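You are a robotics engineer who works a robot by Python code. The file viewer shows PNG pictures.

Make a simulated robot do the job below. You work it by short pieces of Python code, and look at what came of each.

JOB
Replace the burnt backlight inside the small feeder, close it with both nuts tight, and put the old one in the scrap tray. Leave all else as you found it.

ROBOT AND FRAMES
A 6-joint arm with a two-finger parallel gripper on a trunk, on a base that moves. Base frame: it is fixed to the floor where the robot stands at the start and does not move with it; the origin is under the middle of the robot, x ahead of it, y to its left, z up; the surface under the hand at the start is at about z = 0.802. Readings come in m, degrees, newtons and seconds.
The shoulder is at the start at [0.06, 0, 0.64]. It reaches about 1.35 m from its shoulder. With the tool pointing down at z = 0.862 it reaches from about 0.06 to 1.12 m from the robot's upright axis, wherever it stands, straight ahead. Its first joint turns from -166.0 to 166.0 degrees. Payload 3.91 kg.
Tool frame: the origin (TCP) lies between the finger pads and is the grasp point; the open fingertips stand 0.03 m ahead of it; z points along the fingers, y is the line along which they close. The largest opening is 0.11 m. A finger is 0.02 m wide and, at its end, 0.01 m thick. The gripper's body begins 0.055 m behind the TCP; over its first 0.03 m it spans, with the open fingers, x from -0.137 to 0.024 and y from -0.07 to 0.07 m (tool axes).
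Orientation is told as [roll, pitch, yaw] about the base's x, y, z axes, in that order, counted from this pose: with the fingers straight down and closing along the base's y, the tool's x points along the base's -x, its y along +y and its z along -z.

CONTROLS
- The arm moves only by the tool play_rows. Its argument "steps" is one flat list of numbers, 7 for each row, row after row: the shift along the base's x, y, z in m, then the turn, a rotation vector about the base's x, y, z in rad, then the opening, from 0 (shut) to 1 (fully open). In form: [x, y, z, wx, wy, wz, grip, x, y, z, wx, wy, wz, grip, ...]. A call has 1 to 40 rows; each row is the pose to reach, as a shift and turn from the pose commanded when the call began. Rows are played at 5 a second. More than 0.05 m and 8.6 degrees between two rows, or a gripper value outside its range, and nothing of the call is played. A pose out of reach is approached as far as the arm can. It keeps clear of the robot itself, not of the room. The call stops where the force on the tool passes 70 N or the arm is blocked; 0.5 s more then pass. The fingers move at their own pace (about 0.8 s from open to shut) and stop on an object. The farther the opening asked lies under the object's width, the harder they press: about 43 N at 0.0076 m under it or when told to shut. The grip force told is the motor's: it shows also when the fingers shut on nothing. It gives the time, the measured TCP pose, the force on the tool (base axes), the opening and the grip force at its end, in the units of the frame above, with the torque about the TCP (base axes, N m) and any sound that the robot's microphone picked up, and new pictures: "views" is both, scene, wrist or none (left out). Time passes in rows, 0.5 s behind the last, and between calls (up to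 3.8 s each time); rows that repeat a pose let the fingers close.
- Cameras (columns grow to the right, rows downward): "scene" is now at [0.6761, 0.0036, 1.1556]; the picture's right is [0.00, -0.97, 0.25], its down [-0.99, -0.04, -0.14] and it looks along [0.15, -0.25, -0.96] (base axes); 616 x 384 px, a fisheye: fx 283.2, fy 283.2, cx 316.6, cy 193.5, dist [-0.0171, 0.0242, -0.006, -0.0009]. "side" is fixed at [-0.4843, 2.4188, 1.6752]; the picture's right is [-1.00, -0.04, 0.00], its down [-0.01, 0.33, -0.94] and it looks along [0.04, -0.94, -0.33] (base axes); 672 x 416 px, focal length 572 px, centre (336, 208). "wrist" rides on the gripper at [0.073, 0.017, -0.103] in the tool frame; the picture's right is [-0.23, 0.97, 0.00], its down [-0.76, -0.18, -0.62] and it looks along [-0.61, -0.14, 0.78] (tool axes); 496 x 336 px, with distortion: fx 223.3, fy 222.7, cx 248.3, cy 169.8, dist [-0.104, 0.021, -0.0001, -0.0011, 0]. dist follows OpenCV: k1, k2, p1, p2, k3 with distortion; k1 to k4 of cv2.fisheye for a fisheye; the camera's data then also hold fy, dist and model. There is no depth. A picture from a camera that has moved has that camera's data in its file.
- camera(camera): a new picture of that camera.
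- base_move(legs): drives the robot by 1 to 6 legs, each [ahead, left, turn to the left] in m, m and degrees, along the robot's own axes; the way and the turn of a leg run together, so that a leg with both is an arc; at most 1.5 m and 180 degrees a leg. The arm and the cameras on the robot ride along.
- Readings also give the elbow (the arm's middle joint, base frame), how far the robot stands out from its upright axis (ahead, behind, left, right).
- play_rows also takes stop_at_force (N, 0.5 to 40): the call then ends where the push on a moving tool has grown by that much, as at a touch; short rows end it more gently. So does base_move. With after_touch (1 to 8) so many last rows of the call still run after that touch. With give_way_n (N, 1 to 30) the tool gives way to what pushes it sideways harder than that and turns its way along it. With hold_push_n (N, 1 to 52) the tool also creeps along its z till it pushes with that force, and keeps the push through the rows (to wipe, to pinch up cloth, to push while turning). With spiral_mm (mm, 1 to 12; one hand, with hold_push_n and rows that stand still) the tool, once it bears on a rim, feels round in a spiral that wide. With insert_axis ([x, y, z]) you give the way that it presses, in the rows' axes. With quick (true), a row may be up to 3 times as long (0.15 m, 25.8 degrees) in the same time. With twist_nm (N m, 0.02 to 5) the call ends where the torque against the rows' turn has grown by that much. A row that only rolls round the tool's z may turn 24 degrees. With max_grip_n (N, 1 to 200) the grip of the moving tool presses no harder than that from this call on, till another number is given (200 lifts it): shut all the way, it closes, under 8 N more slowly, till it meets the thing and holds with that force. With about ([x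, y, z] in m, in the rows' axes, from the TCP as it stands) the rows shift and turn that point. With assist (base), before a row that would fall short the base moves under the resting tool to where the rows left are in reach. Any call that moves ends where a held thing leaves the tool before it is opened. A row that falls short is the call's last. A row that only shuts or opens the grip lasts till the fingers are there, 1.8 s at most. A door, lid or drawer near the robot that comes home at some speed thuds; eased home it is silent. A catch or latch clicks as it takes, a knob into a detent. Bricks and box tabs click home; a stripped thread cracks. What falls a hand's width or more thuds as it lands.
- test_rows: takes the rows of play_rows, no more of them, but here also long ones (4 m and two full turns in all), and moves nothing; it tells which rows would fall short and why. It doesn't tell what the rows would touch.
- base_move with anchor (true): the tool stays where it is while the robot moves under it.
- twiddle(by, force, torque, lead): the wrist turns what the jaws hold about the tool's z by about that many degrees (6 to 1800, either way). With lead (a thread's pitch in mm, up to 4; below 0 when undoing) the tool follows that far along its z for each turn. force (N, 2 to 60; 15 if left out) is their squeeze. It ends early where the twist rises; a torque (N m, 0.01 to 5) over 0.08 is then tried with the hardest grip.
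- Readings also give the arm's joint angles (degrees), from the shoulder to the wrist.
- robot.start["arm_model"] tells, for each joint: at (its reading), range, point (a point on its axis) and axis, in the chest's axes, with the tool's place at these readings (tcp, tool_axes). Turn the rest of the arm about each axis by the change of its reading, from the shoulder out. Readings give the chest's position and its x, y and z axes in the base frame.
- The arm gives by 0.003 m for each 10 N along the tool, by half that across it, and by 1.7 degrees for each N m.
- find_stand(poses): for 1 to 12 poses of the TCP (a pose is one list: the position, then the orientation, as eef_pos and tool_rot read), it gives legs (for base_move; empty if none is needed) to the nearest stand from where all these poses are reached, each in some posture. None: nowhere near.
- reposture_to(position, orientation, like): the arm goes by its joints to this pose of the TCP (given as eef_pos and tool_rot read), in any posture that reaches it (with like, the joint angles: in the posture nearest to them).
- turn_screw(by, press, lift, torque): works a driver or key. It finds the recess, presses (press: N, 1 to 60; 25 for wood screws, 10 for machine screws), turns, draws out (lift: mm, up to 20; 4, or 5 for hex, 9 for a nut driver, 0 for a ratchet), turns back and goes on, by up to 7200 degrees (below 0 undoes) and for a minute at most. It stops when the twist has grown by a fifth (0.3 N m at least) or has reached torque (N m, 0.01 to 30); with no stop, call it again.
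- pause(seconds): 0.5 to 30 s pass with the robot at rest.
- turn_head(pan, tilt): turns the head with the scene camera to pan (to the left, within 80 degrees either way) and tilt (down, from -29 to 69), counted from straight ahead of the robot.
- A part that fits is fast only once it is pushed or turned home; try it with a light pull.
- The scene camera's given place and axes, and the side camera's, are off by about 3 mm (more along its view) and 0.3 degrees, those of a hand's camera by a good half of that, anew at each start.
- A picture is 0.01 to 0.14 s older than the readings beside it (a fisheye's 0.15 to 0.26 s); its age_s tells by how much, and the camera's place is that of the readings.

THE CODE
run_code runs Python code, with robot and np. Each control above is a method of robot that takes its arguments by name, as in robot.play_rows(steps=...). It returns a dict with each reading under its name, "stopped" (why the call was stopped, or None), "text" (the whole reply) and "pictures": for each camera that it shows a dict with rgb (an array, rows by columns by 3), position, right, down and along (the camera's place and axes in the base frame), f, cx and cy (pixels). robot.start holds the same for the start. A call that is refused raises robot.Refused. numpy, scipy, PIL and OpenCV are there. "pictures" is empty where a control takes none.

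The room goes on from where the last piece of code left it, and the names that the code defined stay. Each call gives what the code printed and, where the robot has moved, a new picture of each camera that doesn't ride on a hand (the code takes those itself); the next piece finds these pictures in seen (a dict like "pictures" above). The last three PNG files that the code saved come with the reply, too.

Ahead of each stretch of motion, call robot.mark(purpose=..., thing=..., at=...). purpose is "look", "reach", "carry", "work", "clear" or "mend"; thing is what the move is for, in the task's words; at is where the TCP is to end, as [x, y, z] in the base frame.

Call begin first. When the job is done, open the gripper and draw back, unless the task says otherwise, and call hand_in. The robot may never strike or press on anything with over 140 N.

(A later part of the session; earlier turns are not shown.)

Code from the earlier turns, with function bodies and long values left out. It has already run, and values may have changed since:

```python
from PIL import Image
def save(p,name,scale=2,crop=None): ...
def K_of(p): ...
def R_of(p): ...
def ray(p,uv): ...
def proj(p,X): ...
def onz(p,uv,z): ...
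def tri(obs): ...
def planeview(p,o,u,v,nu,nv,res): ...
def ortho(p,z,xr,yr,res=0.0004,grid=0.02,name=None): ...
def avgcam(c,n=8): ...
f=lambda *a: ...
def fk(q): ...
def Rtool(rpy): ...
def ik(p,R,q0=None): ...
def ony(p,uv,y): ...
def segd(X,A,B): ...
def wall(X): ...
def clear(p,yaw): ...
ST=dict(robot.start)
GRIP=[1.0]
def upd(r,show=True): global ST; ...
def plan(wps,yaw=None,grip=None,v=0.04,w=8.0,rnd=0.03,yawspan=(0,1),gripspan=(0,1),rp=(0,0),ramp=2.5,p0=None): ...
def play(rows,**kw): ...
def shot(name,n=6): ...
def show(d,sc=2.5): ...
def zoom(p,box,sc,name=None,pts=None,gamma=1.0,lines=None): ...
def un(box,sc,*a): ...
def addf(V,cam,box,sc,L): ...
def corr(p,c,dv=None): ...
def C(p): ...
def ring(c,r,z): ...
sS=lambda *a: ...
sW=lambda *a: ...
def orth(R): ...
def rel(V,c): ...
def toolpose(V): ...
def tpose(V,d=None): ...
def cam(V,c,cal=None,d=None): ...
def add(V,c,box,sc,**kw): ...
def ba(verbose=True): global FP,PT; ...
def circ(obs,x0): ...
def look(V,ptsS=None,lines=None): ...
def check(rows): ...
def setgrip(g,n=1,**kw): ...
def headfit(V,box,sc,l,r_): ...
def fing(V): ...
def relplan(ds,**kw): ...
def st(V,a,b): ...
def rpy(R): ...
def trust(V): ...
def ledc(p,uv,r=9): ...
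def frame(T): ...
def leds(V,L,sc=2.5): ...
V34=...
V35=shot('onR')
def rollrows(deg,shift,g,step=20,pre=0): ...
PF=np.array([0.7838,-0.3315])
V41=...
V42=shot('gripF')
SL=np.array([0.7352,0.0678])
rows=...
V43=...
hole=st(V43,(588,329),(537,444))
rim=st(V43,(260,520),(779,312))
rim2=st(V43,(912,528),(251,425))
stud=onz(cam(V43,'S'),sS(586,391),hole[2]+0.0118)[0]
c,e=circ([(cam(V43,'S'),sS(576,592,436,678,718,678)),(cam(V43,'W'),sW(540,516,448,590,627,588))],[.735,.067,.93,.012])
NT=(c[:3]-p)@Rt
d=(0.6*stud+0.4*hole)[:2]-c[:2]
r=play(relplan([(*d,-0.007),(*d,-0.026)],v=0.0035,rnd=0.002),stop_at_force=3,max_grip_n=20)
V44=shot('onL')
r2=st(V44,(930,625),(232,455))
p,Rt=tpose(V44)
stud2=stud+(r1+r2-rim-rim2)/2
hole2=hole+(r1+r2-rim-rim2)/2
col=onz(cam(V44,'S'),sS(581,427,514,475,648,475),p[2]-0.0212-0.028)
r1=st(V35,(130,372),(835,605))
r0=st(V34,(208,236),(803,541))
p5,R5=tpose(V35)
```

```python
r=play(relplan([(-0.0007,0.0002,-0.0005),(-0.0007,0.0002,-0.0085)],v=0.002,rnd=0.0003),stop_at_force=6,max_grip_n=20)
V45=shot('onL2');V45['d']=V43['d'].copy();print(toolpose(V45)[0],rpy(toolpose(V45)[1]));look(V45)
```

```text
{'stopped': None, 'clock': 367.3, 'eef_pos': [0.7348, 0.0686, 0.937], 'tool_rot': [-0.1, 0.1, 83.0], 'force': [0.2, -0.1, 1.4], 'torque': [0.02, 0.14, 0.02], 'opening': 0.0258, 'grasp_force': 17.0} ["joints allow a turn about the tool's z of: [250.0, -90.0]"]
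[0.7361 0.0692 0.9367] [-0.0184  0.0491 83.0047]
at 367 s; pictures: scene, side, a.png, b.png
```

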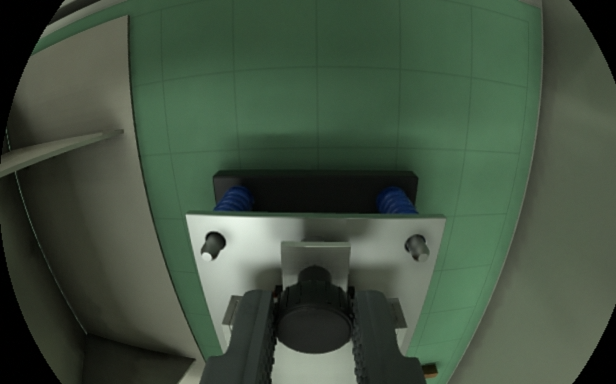

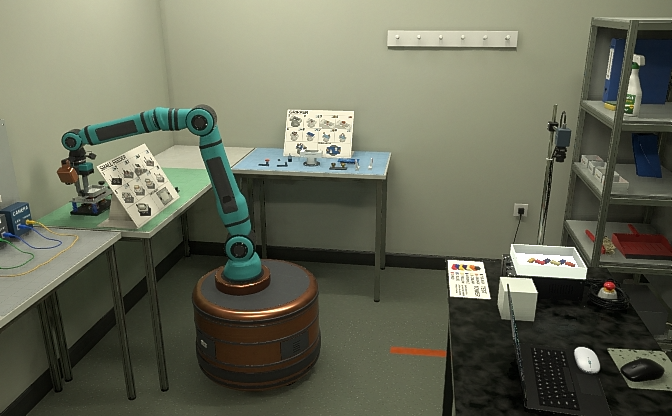

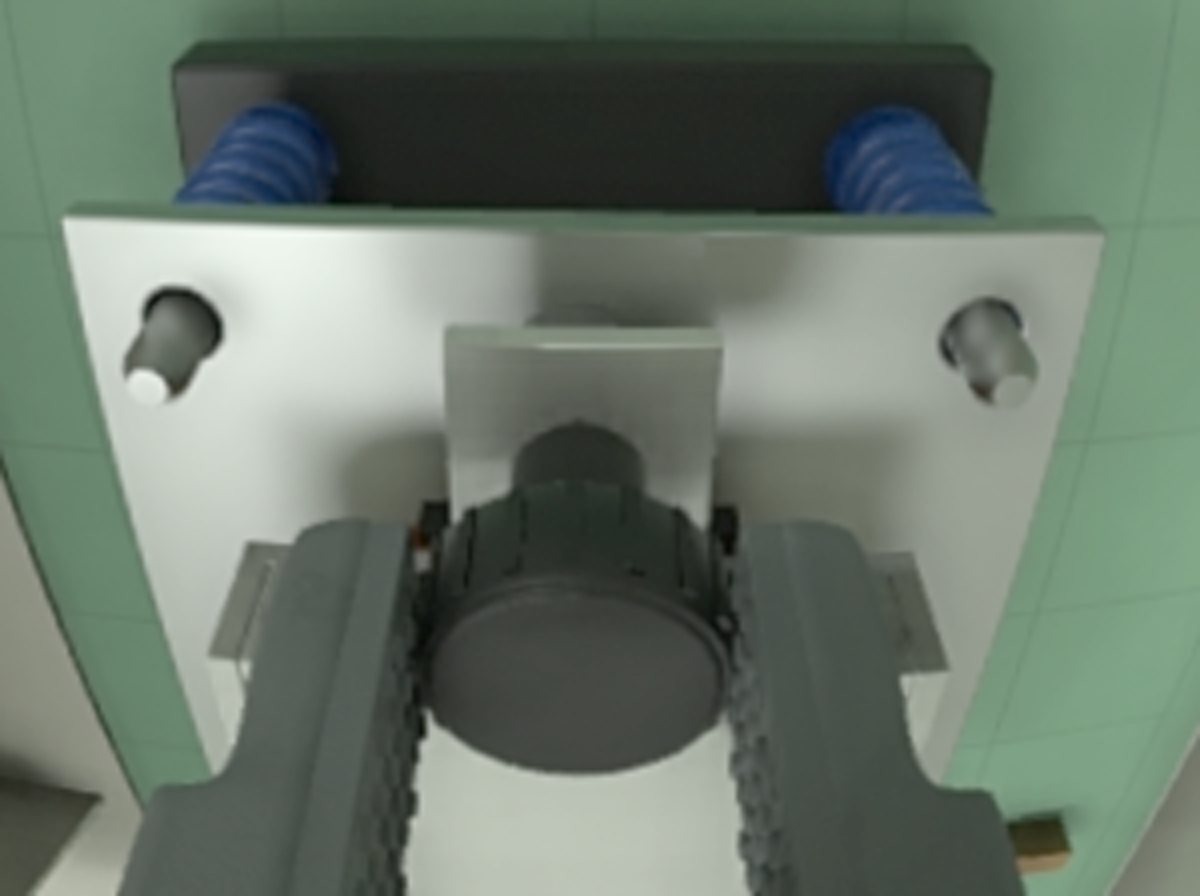

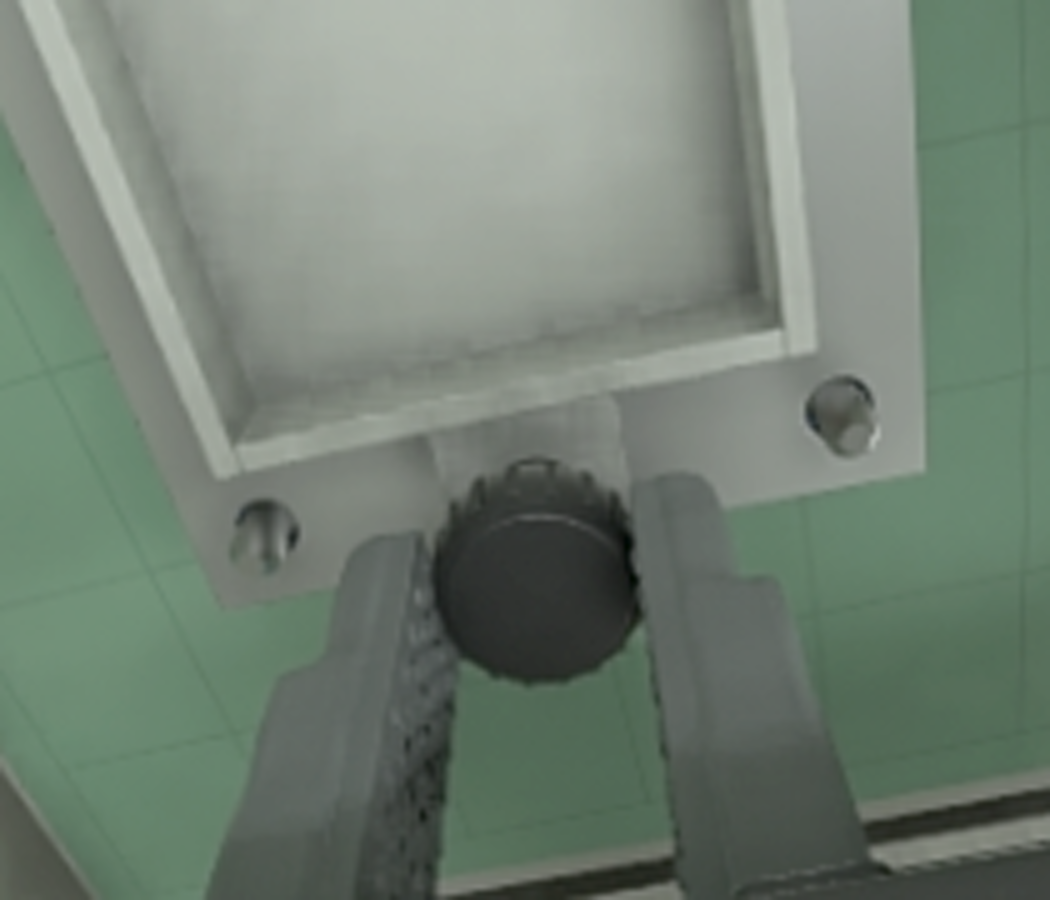

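```python
robot.mark(purpose='work',thing='left nut',at=[*SL,0.931])
off=tpose(V45)[1]@[0.0009,-0.0001,0]
r=play(rollrows(-180,(0,0,-0.0005),0,step=15,pre=-0.0003),about=[float(off[0]),float(off[1]),0.0],twist_nm=0.15,max_grip_n=20)
assert r['stopped'] is None
r=play([[0,0,0,0,0,0,0.33]]+rollrows(180,(0.0001,0.0009,0.0004),0.33,step=22),max_grip_n=200)
V46=shot('regripL');print(toolpose(V46)[0]);look(V46)
if toolpose(V46)[0][2]>0.9335:
    r=upd(robot.twiddle(by=1800,force=15,lead=1.0,torque=0.42));GRIP[0]=r['opening']/0.11
    V47=shot('downL');print(toolpose(V47)[0],rpy(toolpose(V47)[1]));look(V47)
```

```text
{'stopped': None, 'clock': 370.5, 'eef_pos': [0.7345, 0.0663, 0.9359], 'tool_rot': [0.0, 0.1, -96.6], 'force': [-0.4, -1.4, 2.8], 'torque': [-0.03, 0.01, 0.01], 'opening': 0.0258, 'grasp_force': 16.9} ["joints allow a turn about the tool's z of: [70.0, -270.0]"]
{'stopped': None, 'clock': 373.5, 'eef_pos': [0.7345, 0.0669, 0.934], 'tool_rot': [-0.4, 0.3, 83.3], 'force': [-0.6, 0.1, 0.4], 'torque': [-0.05, 0.0, 0.0], 'opening': 0.0357, 'grasp_force': 0.1} ["joints allow a turn about the tool's z of: [250.0, -90.0]"]
[0.7359 0.0675 0.9347]
{'stopped': 'the twist at the wrist rose to the torque asked for', 'clock': 441.6, 'eef_pos': [0.7355, 0.0675, 0.9298], 'tool_rot': [-0.1, 0.2, 15.7], 'force': [0.0, 0.2, 0.0], 'torque': [-0.02, -0.01, 0.0], 'opening': 0.0402, 'grasp_force': 0.1} ['mean force: [-0.81, -0.29, -0.24]', 'fingers rolled: 1321.0', 'strokes: 11', 'stopped: the twist at the wrist rose to the torque asked for']
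[0.7356 0.0673 0.9299] [-0.1029  0.2268 15.6805]
at 442 s; pictures: scene, side, a.png, b.png
```

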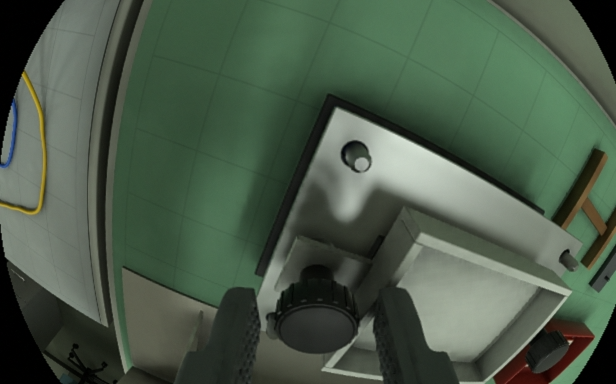

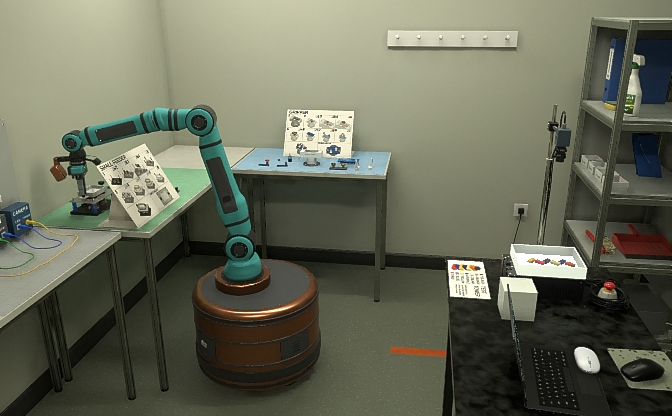

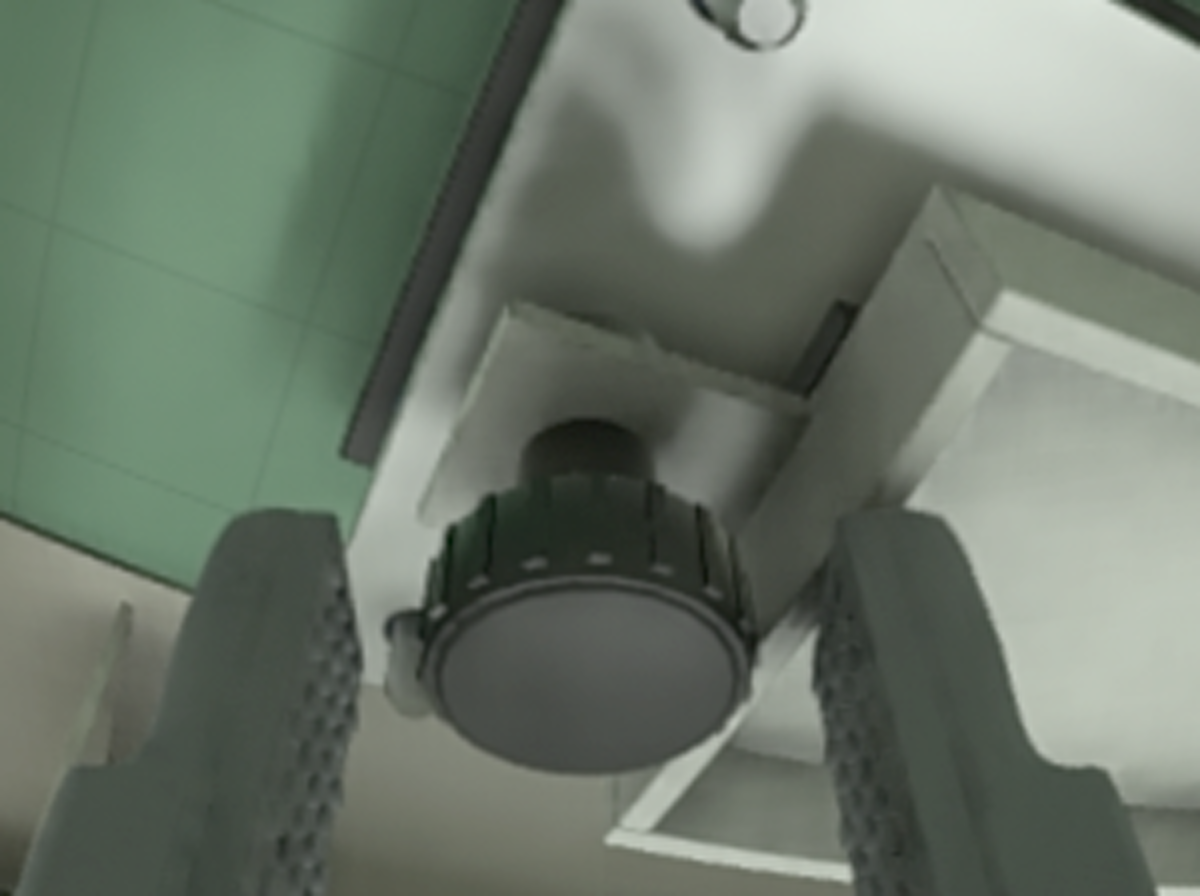

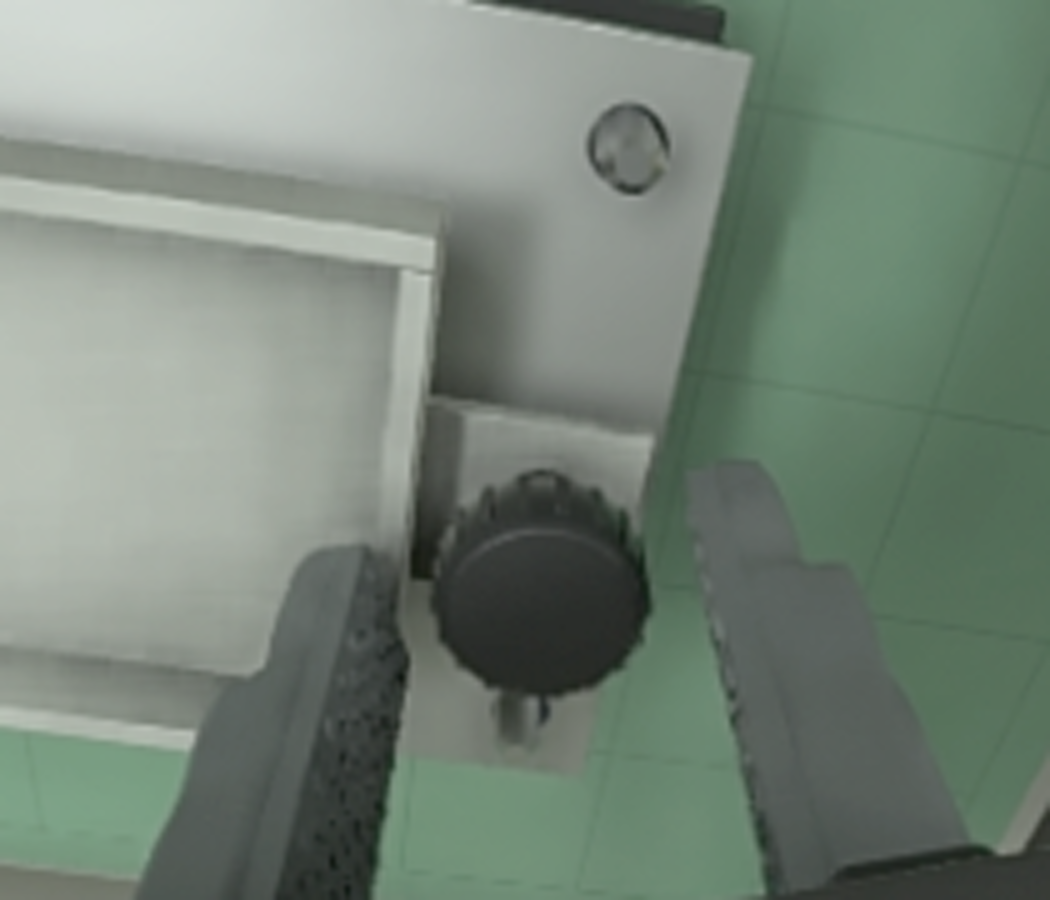

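```python
headfit(V47,(170,160),4,(334,515),(838,517))
c,e=circ([(cam(V47,'S'),sS(588,774,421,675,755,675,588,578)),(cam(V47,'W'),sW(435,603,649,603,543,696))],[.735,.067,.91,.013]);rim=st(V47,(606,840),(437,238));ear=st(V47,(432,528),(657,436));print(c,e,'over rim',c[2]-rim[2],'over ear',c[2]-ear[2])
rows=[[0,0,0,0,0,0,0]]+[[0,0,0,0,0,-np.radians(2.3*i),0] for i in range(1,7)]
r=play(rows,max_grip_n=200,twist_nm=0.55)
V48=shot('tightL');V48['d']=V47['d'].copy()
Image.fromarray(np.hstack([zoom(V['S'],(265,260,370,360),5,None,gamma=0.5) for V in (V47,V48)])).save('a.png')
```

```text
head [-0.0054 -0.0028] [-0.3  0.   0.3 -0. ]
[0.6942 0.0536 0.8978] [array([-0.3, -0. ]), array([-0.3,  0.1])]
[0.7234 0.0819 0.882 ] [array([-2.7, -0.2]), array([-1.6,  0.1])]
[0.7357 0.0673 0.9101 0.0132] 0.58 over rim 0.012291872194066245 over ear 0.028054917287894998
{'stopped': 'stopped in row 6: the torque grew by the amount asked; the commanded pose is now the measured one', 'clock': 444.3, 'eef_pos': [0.7358, 0.0674, 0.9302], 'tool_rot': [-0.1, 0.3, 6.5], 'force': [-0.5, -1.4, 0.6], 'torque': [-0.03, -0.01, -0.12], 'opening': 0.0251, 'grasp_force': 42.9} ["joints allow a turn about the tool's z of: [170.0, -170.0]", 'stopped in row 6: the torque grew by the amount asked; the commanded pose is now the measured one']
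at 444 s; pictures: scene, side, a.png
```

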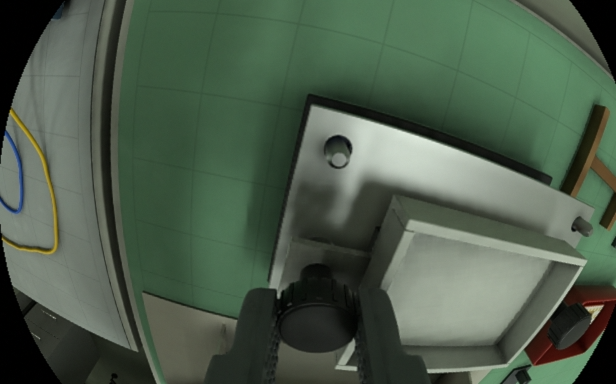

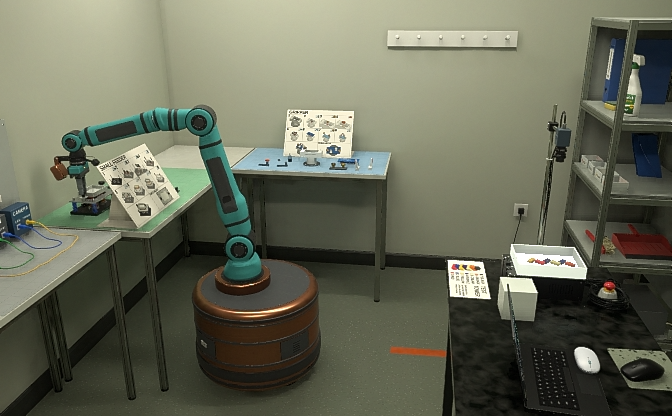

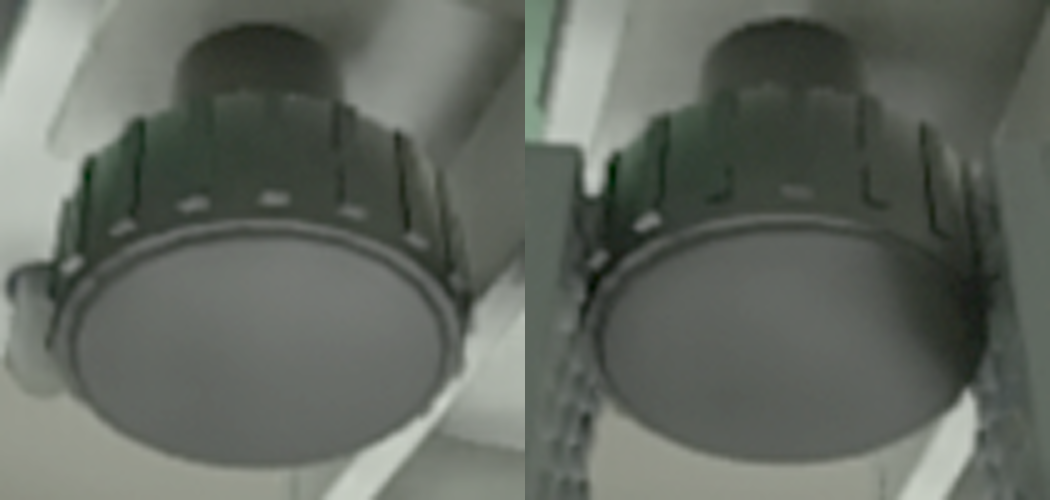

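```python
robot.mark(purpose='clear',thing='left nut',at=[0.715,0.0,1.12])
setgrip(0.37);p=np.array(ST['eef_pos'])
rows=plan([(p[0],p[1],1.0),(0.715,0.0,1.12)],grip=1.0,gripspan=(0.25,0.9),rnd=0.04,v=0.035)
if check(rows)>0.008:
    r=play(rows);V49=shot('end');show(V49)
    save(avgcam('side'),'a.png',5,(30,90,270,250))
```

```text
{'stopped': None, 'clock': 444.9, 'eef_pos': [0.7358, 0.0676, 0.9298], 'tool_rot': [-0.1, 0.3, 6.5], 'force': [-0.3, 0.2, -0.5], 'torque': [0.01, -0.01, 0.03], 'opening': 0.0402, 'grasp_force': 0.0} ['mean force: [0.15, -0.07, 0.21]', "joints allow a turn about the tool's z of: [170.0, -170.0]"]
rows 9 wall, hand-sheet, forearm-sheet [0.0346 0.0708 0.0656] q6 -6.0
{'stopped': None, 'clock': 447.1, 'eef_pos': [0.7155, 0.0003, 1.1208], 'tool_rot': [0.1, 0.1, 6.7], 'force': [0.3, 0.5, 0.5], 'torque': [0.01, 0.01, -0.01], 'opening': 0.1076, 'grasp_force': 0.1} ["joints allow a turn about the tool's z of: [180.0, -160.0]"]
at 447 s; pictures: scene, side, s.png, w.png, a.png
```

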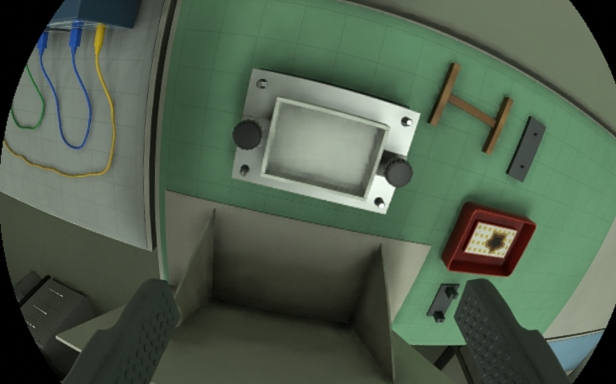

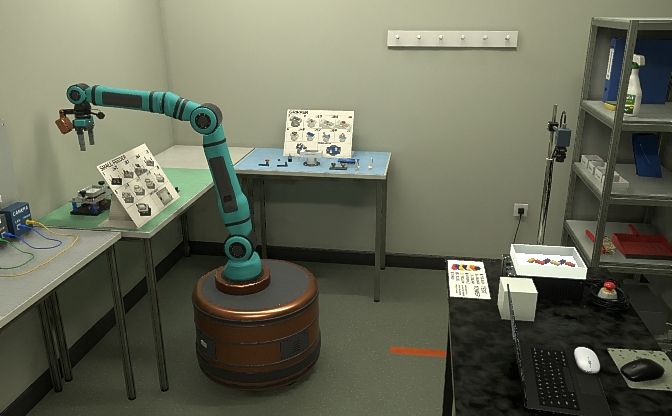

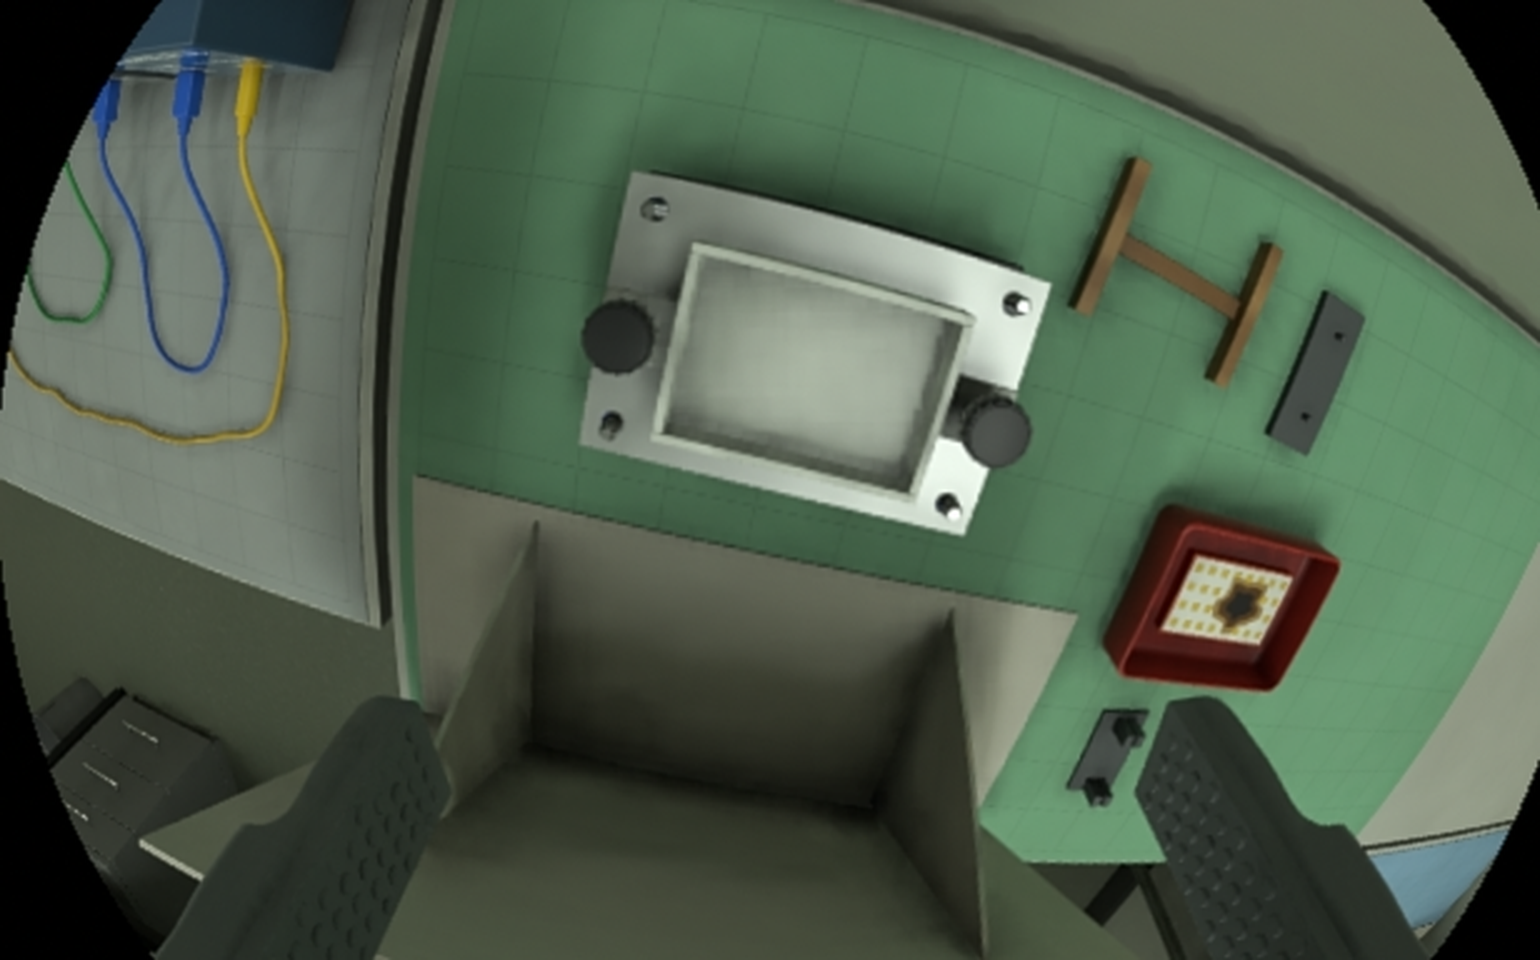

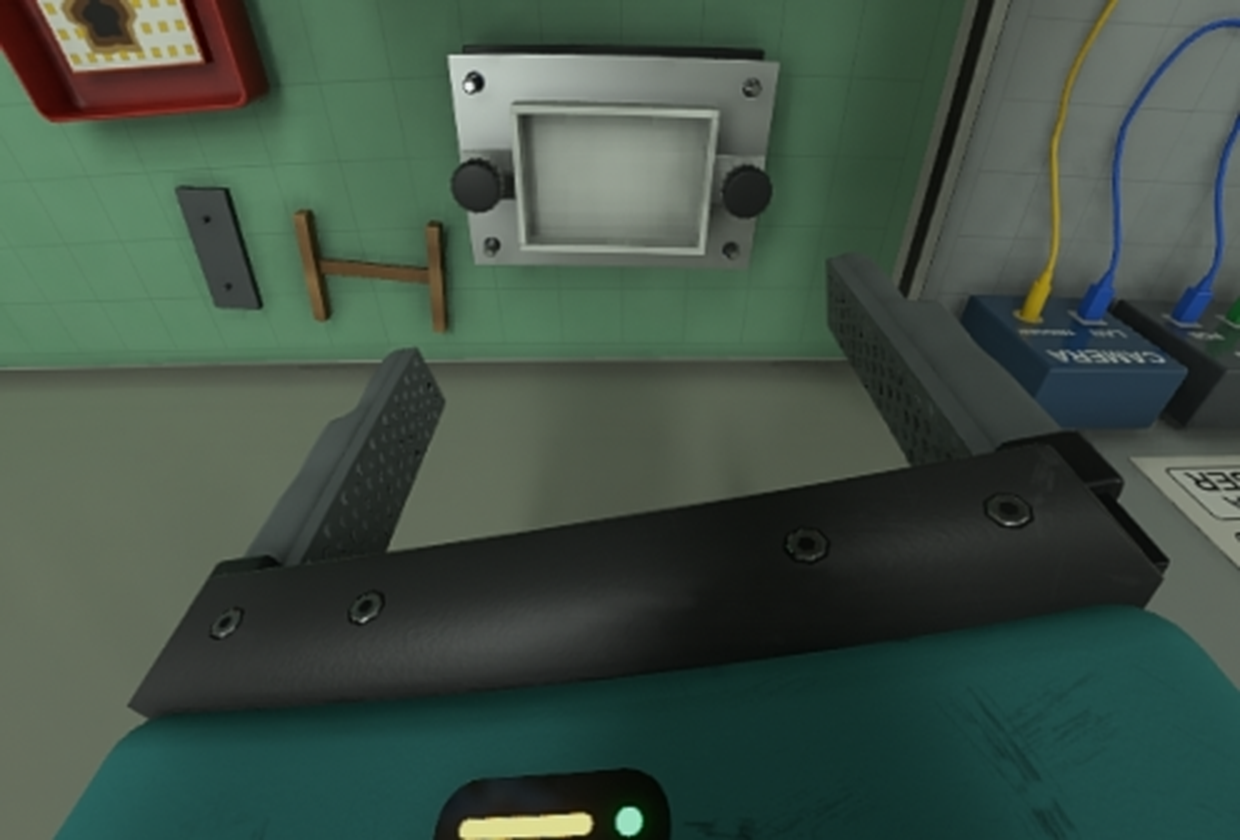

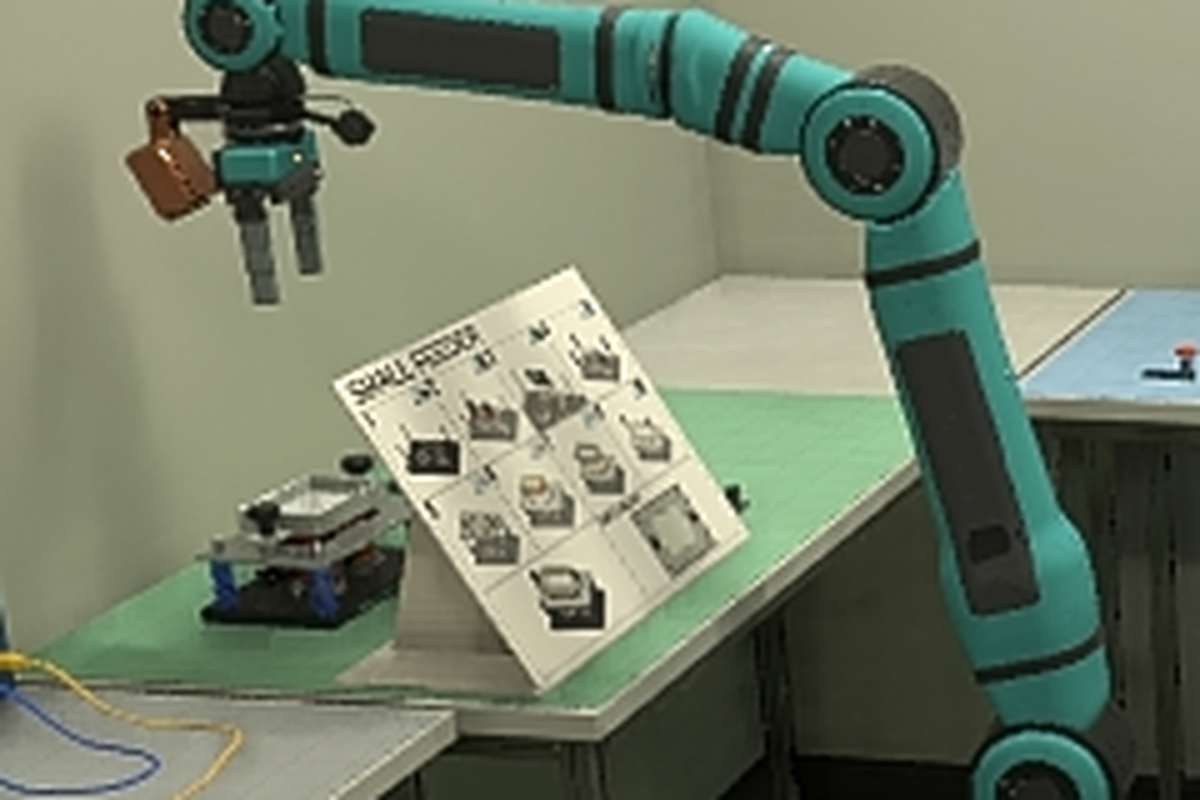

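Request:
hand_in()

```text
Handed in.
```

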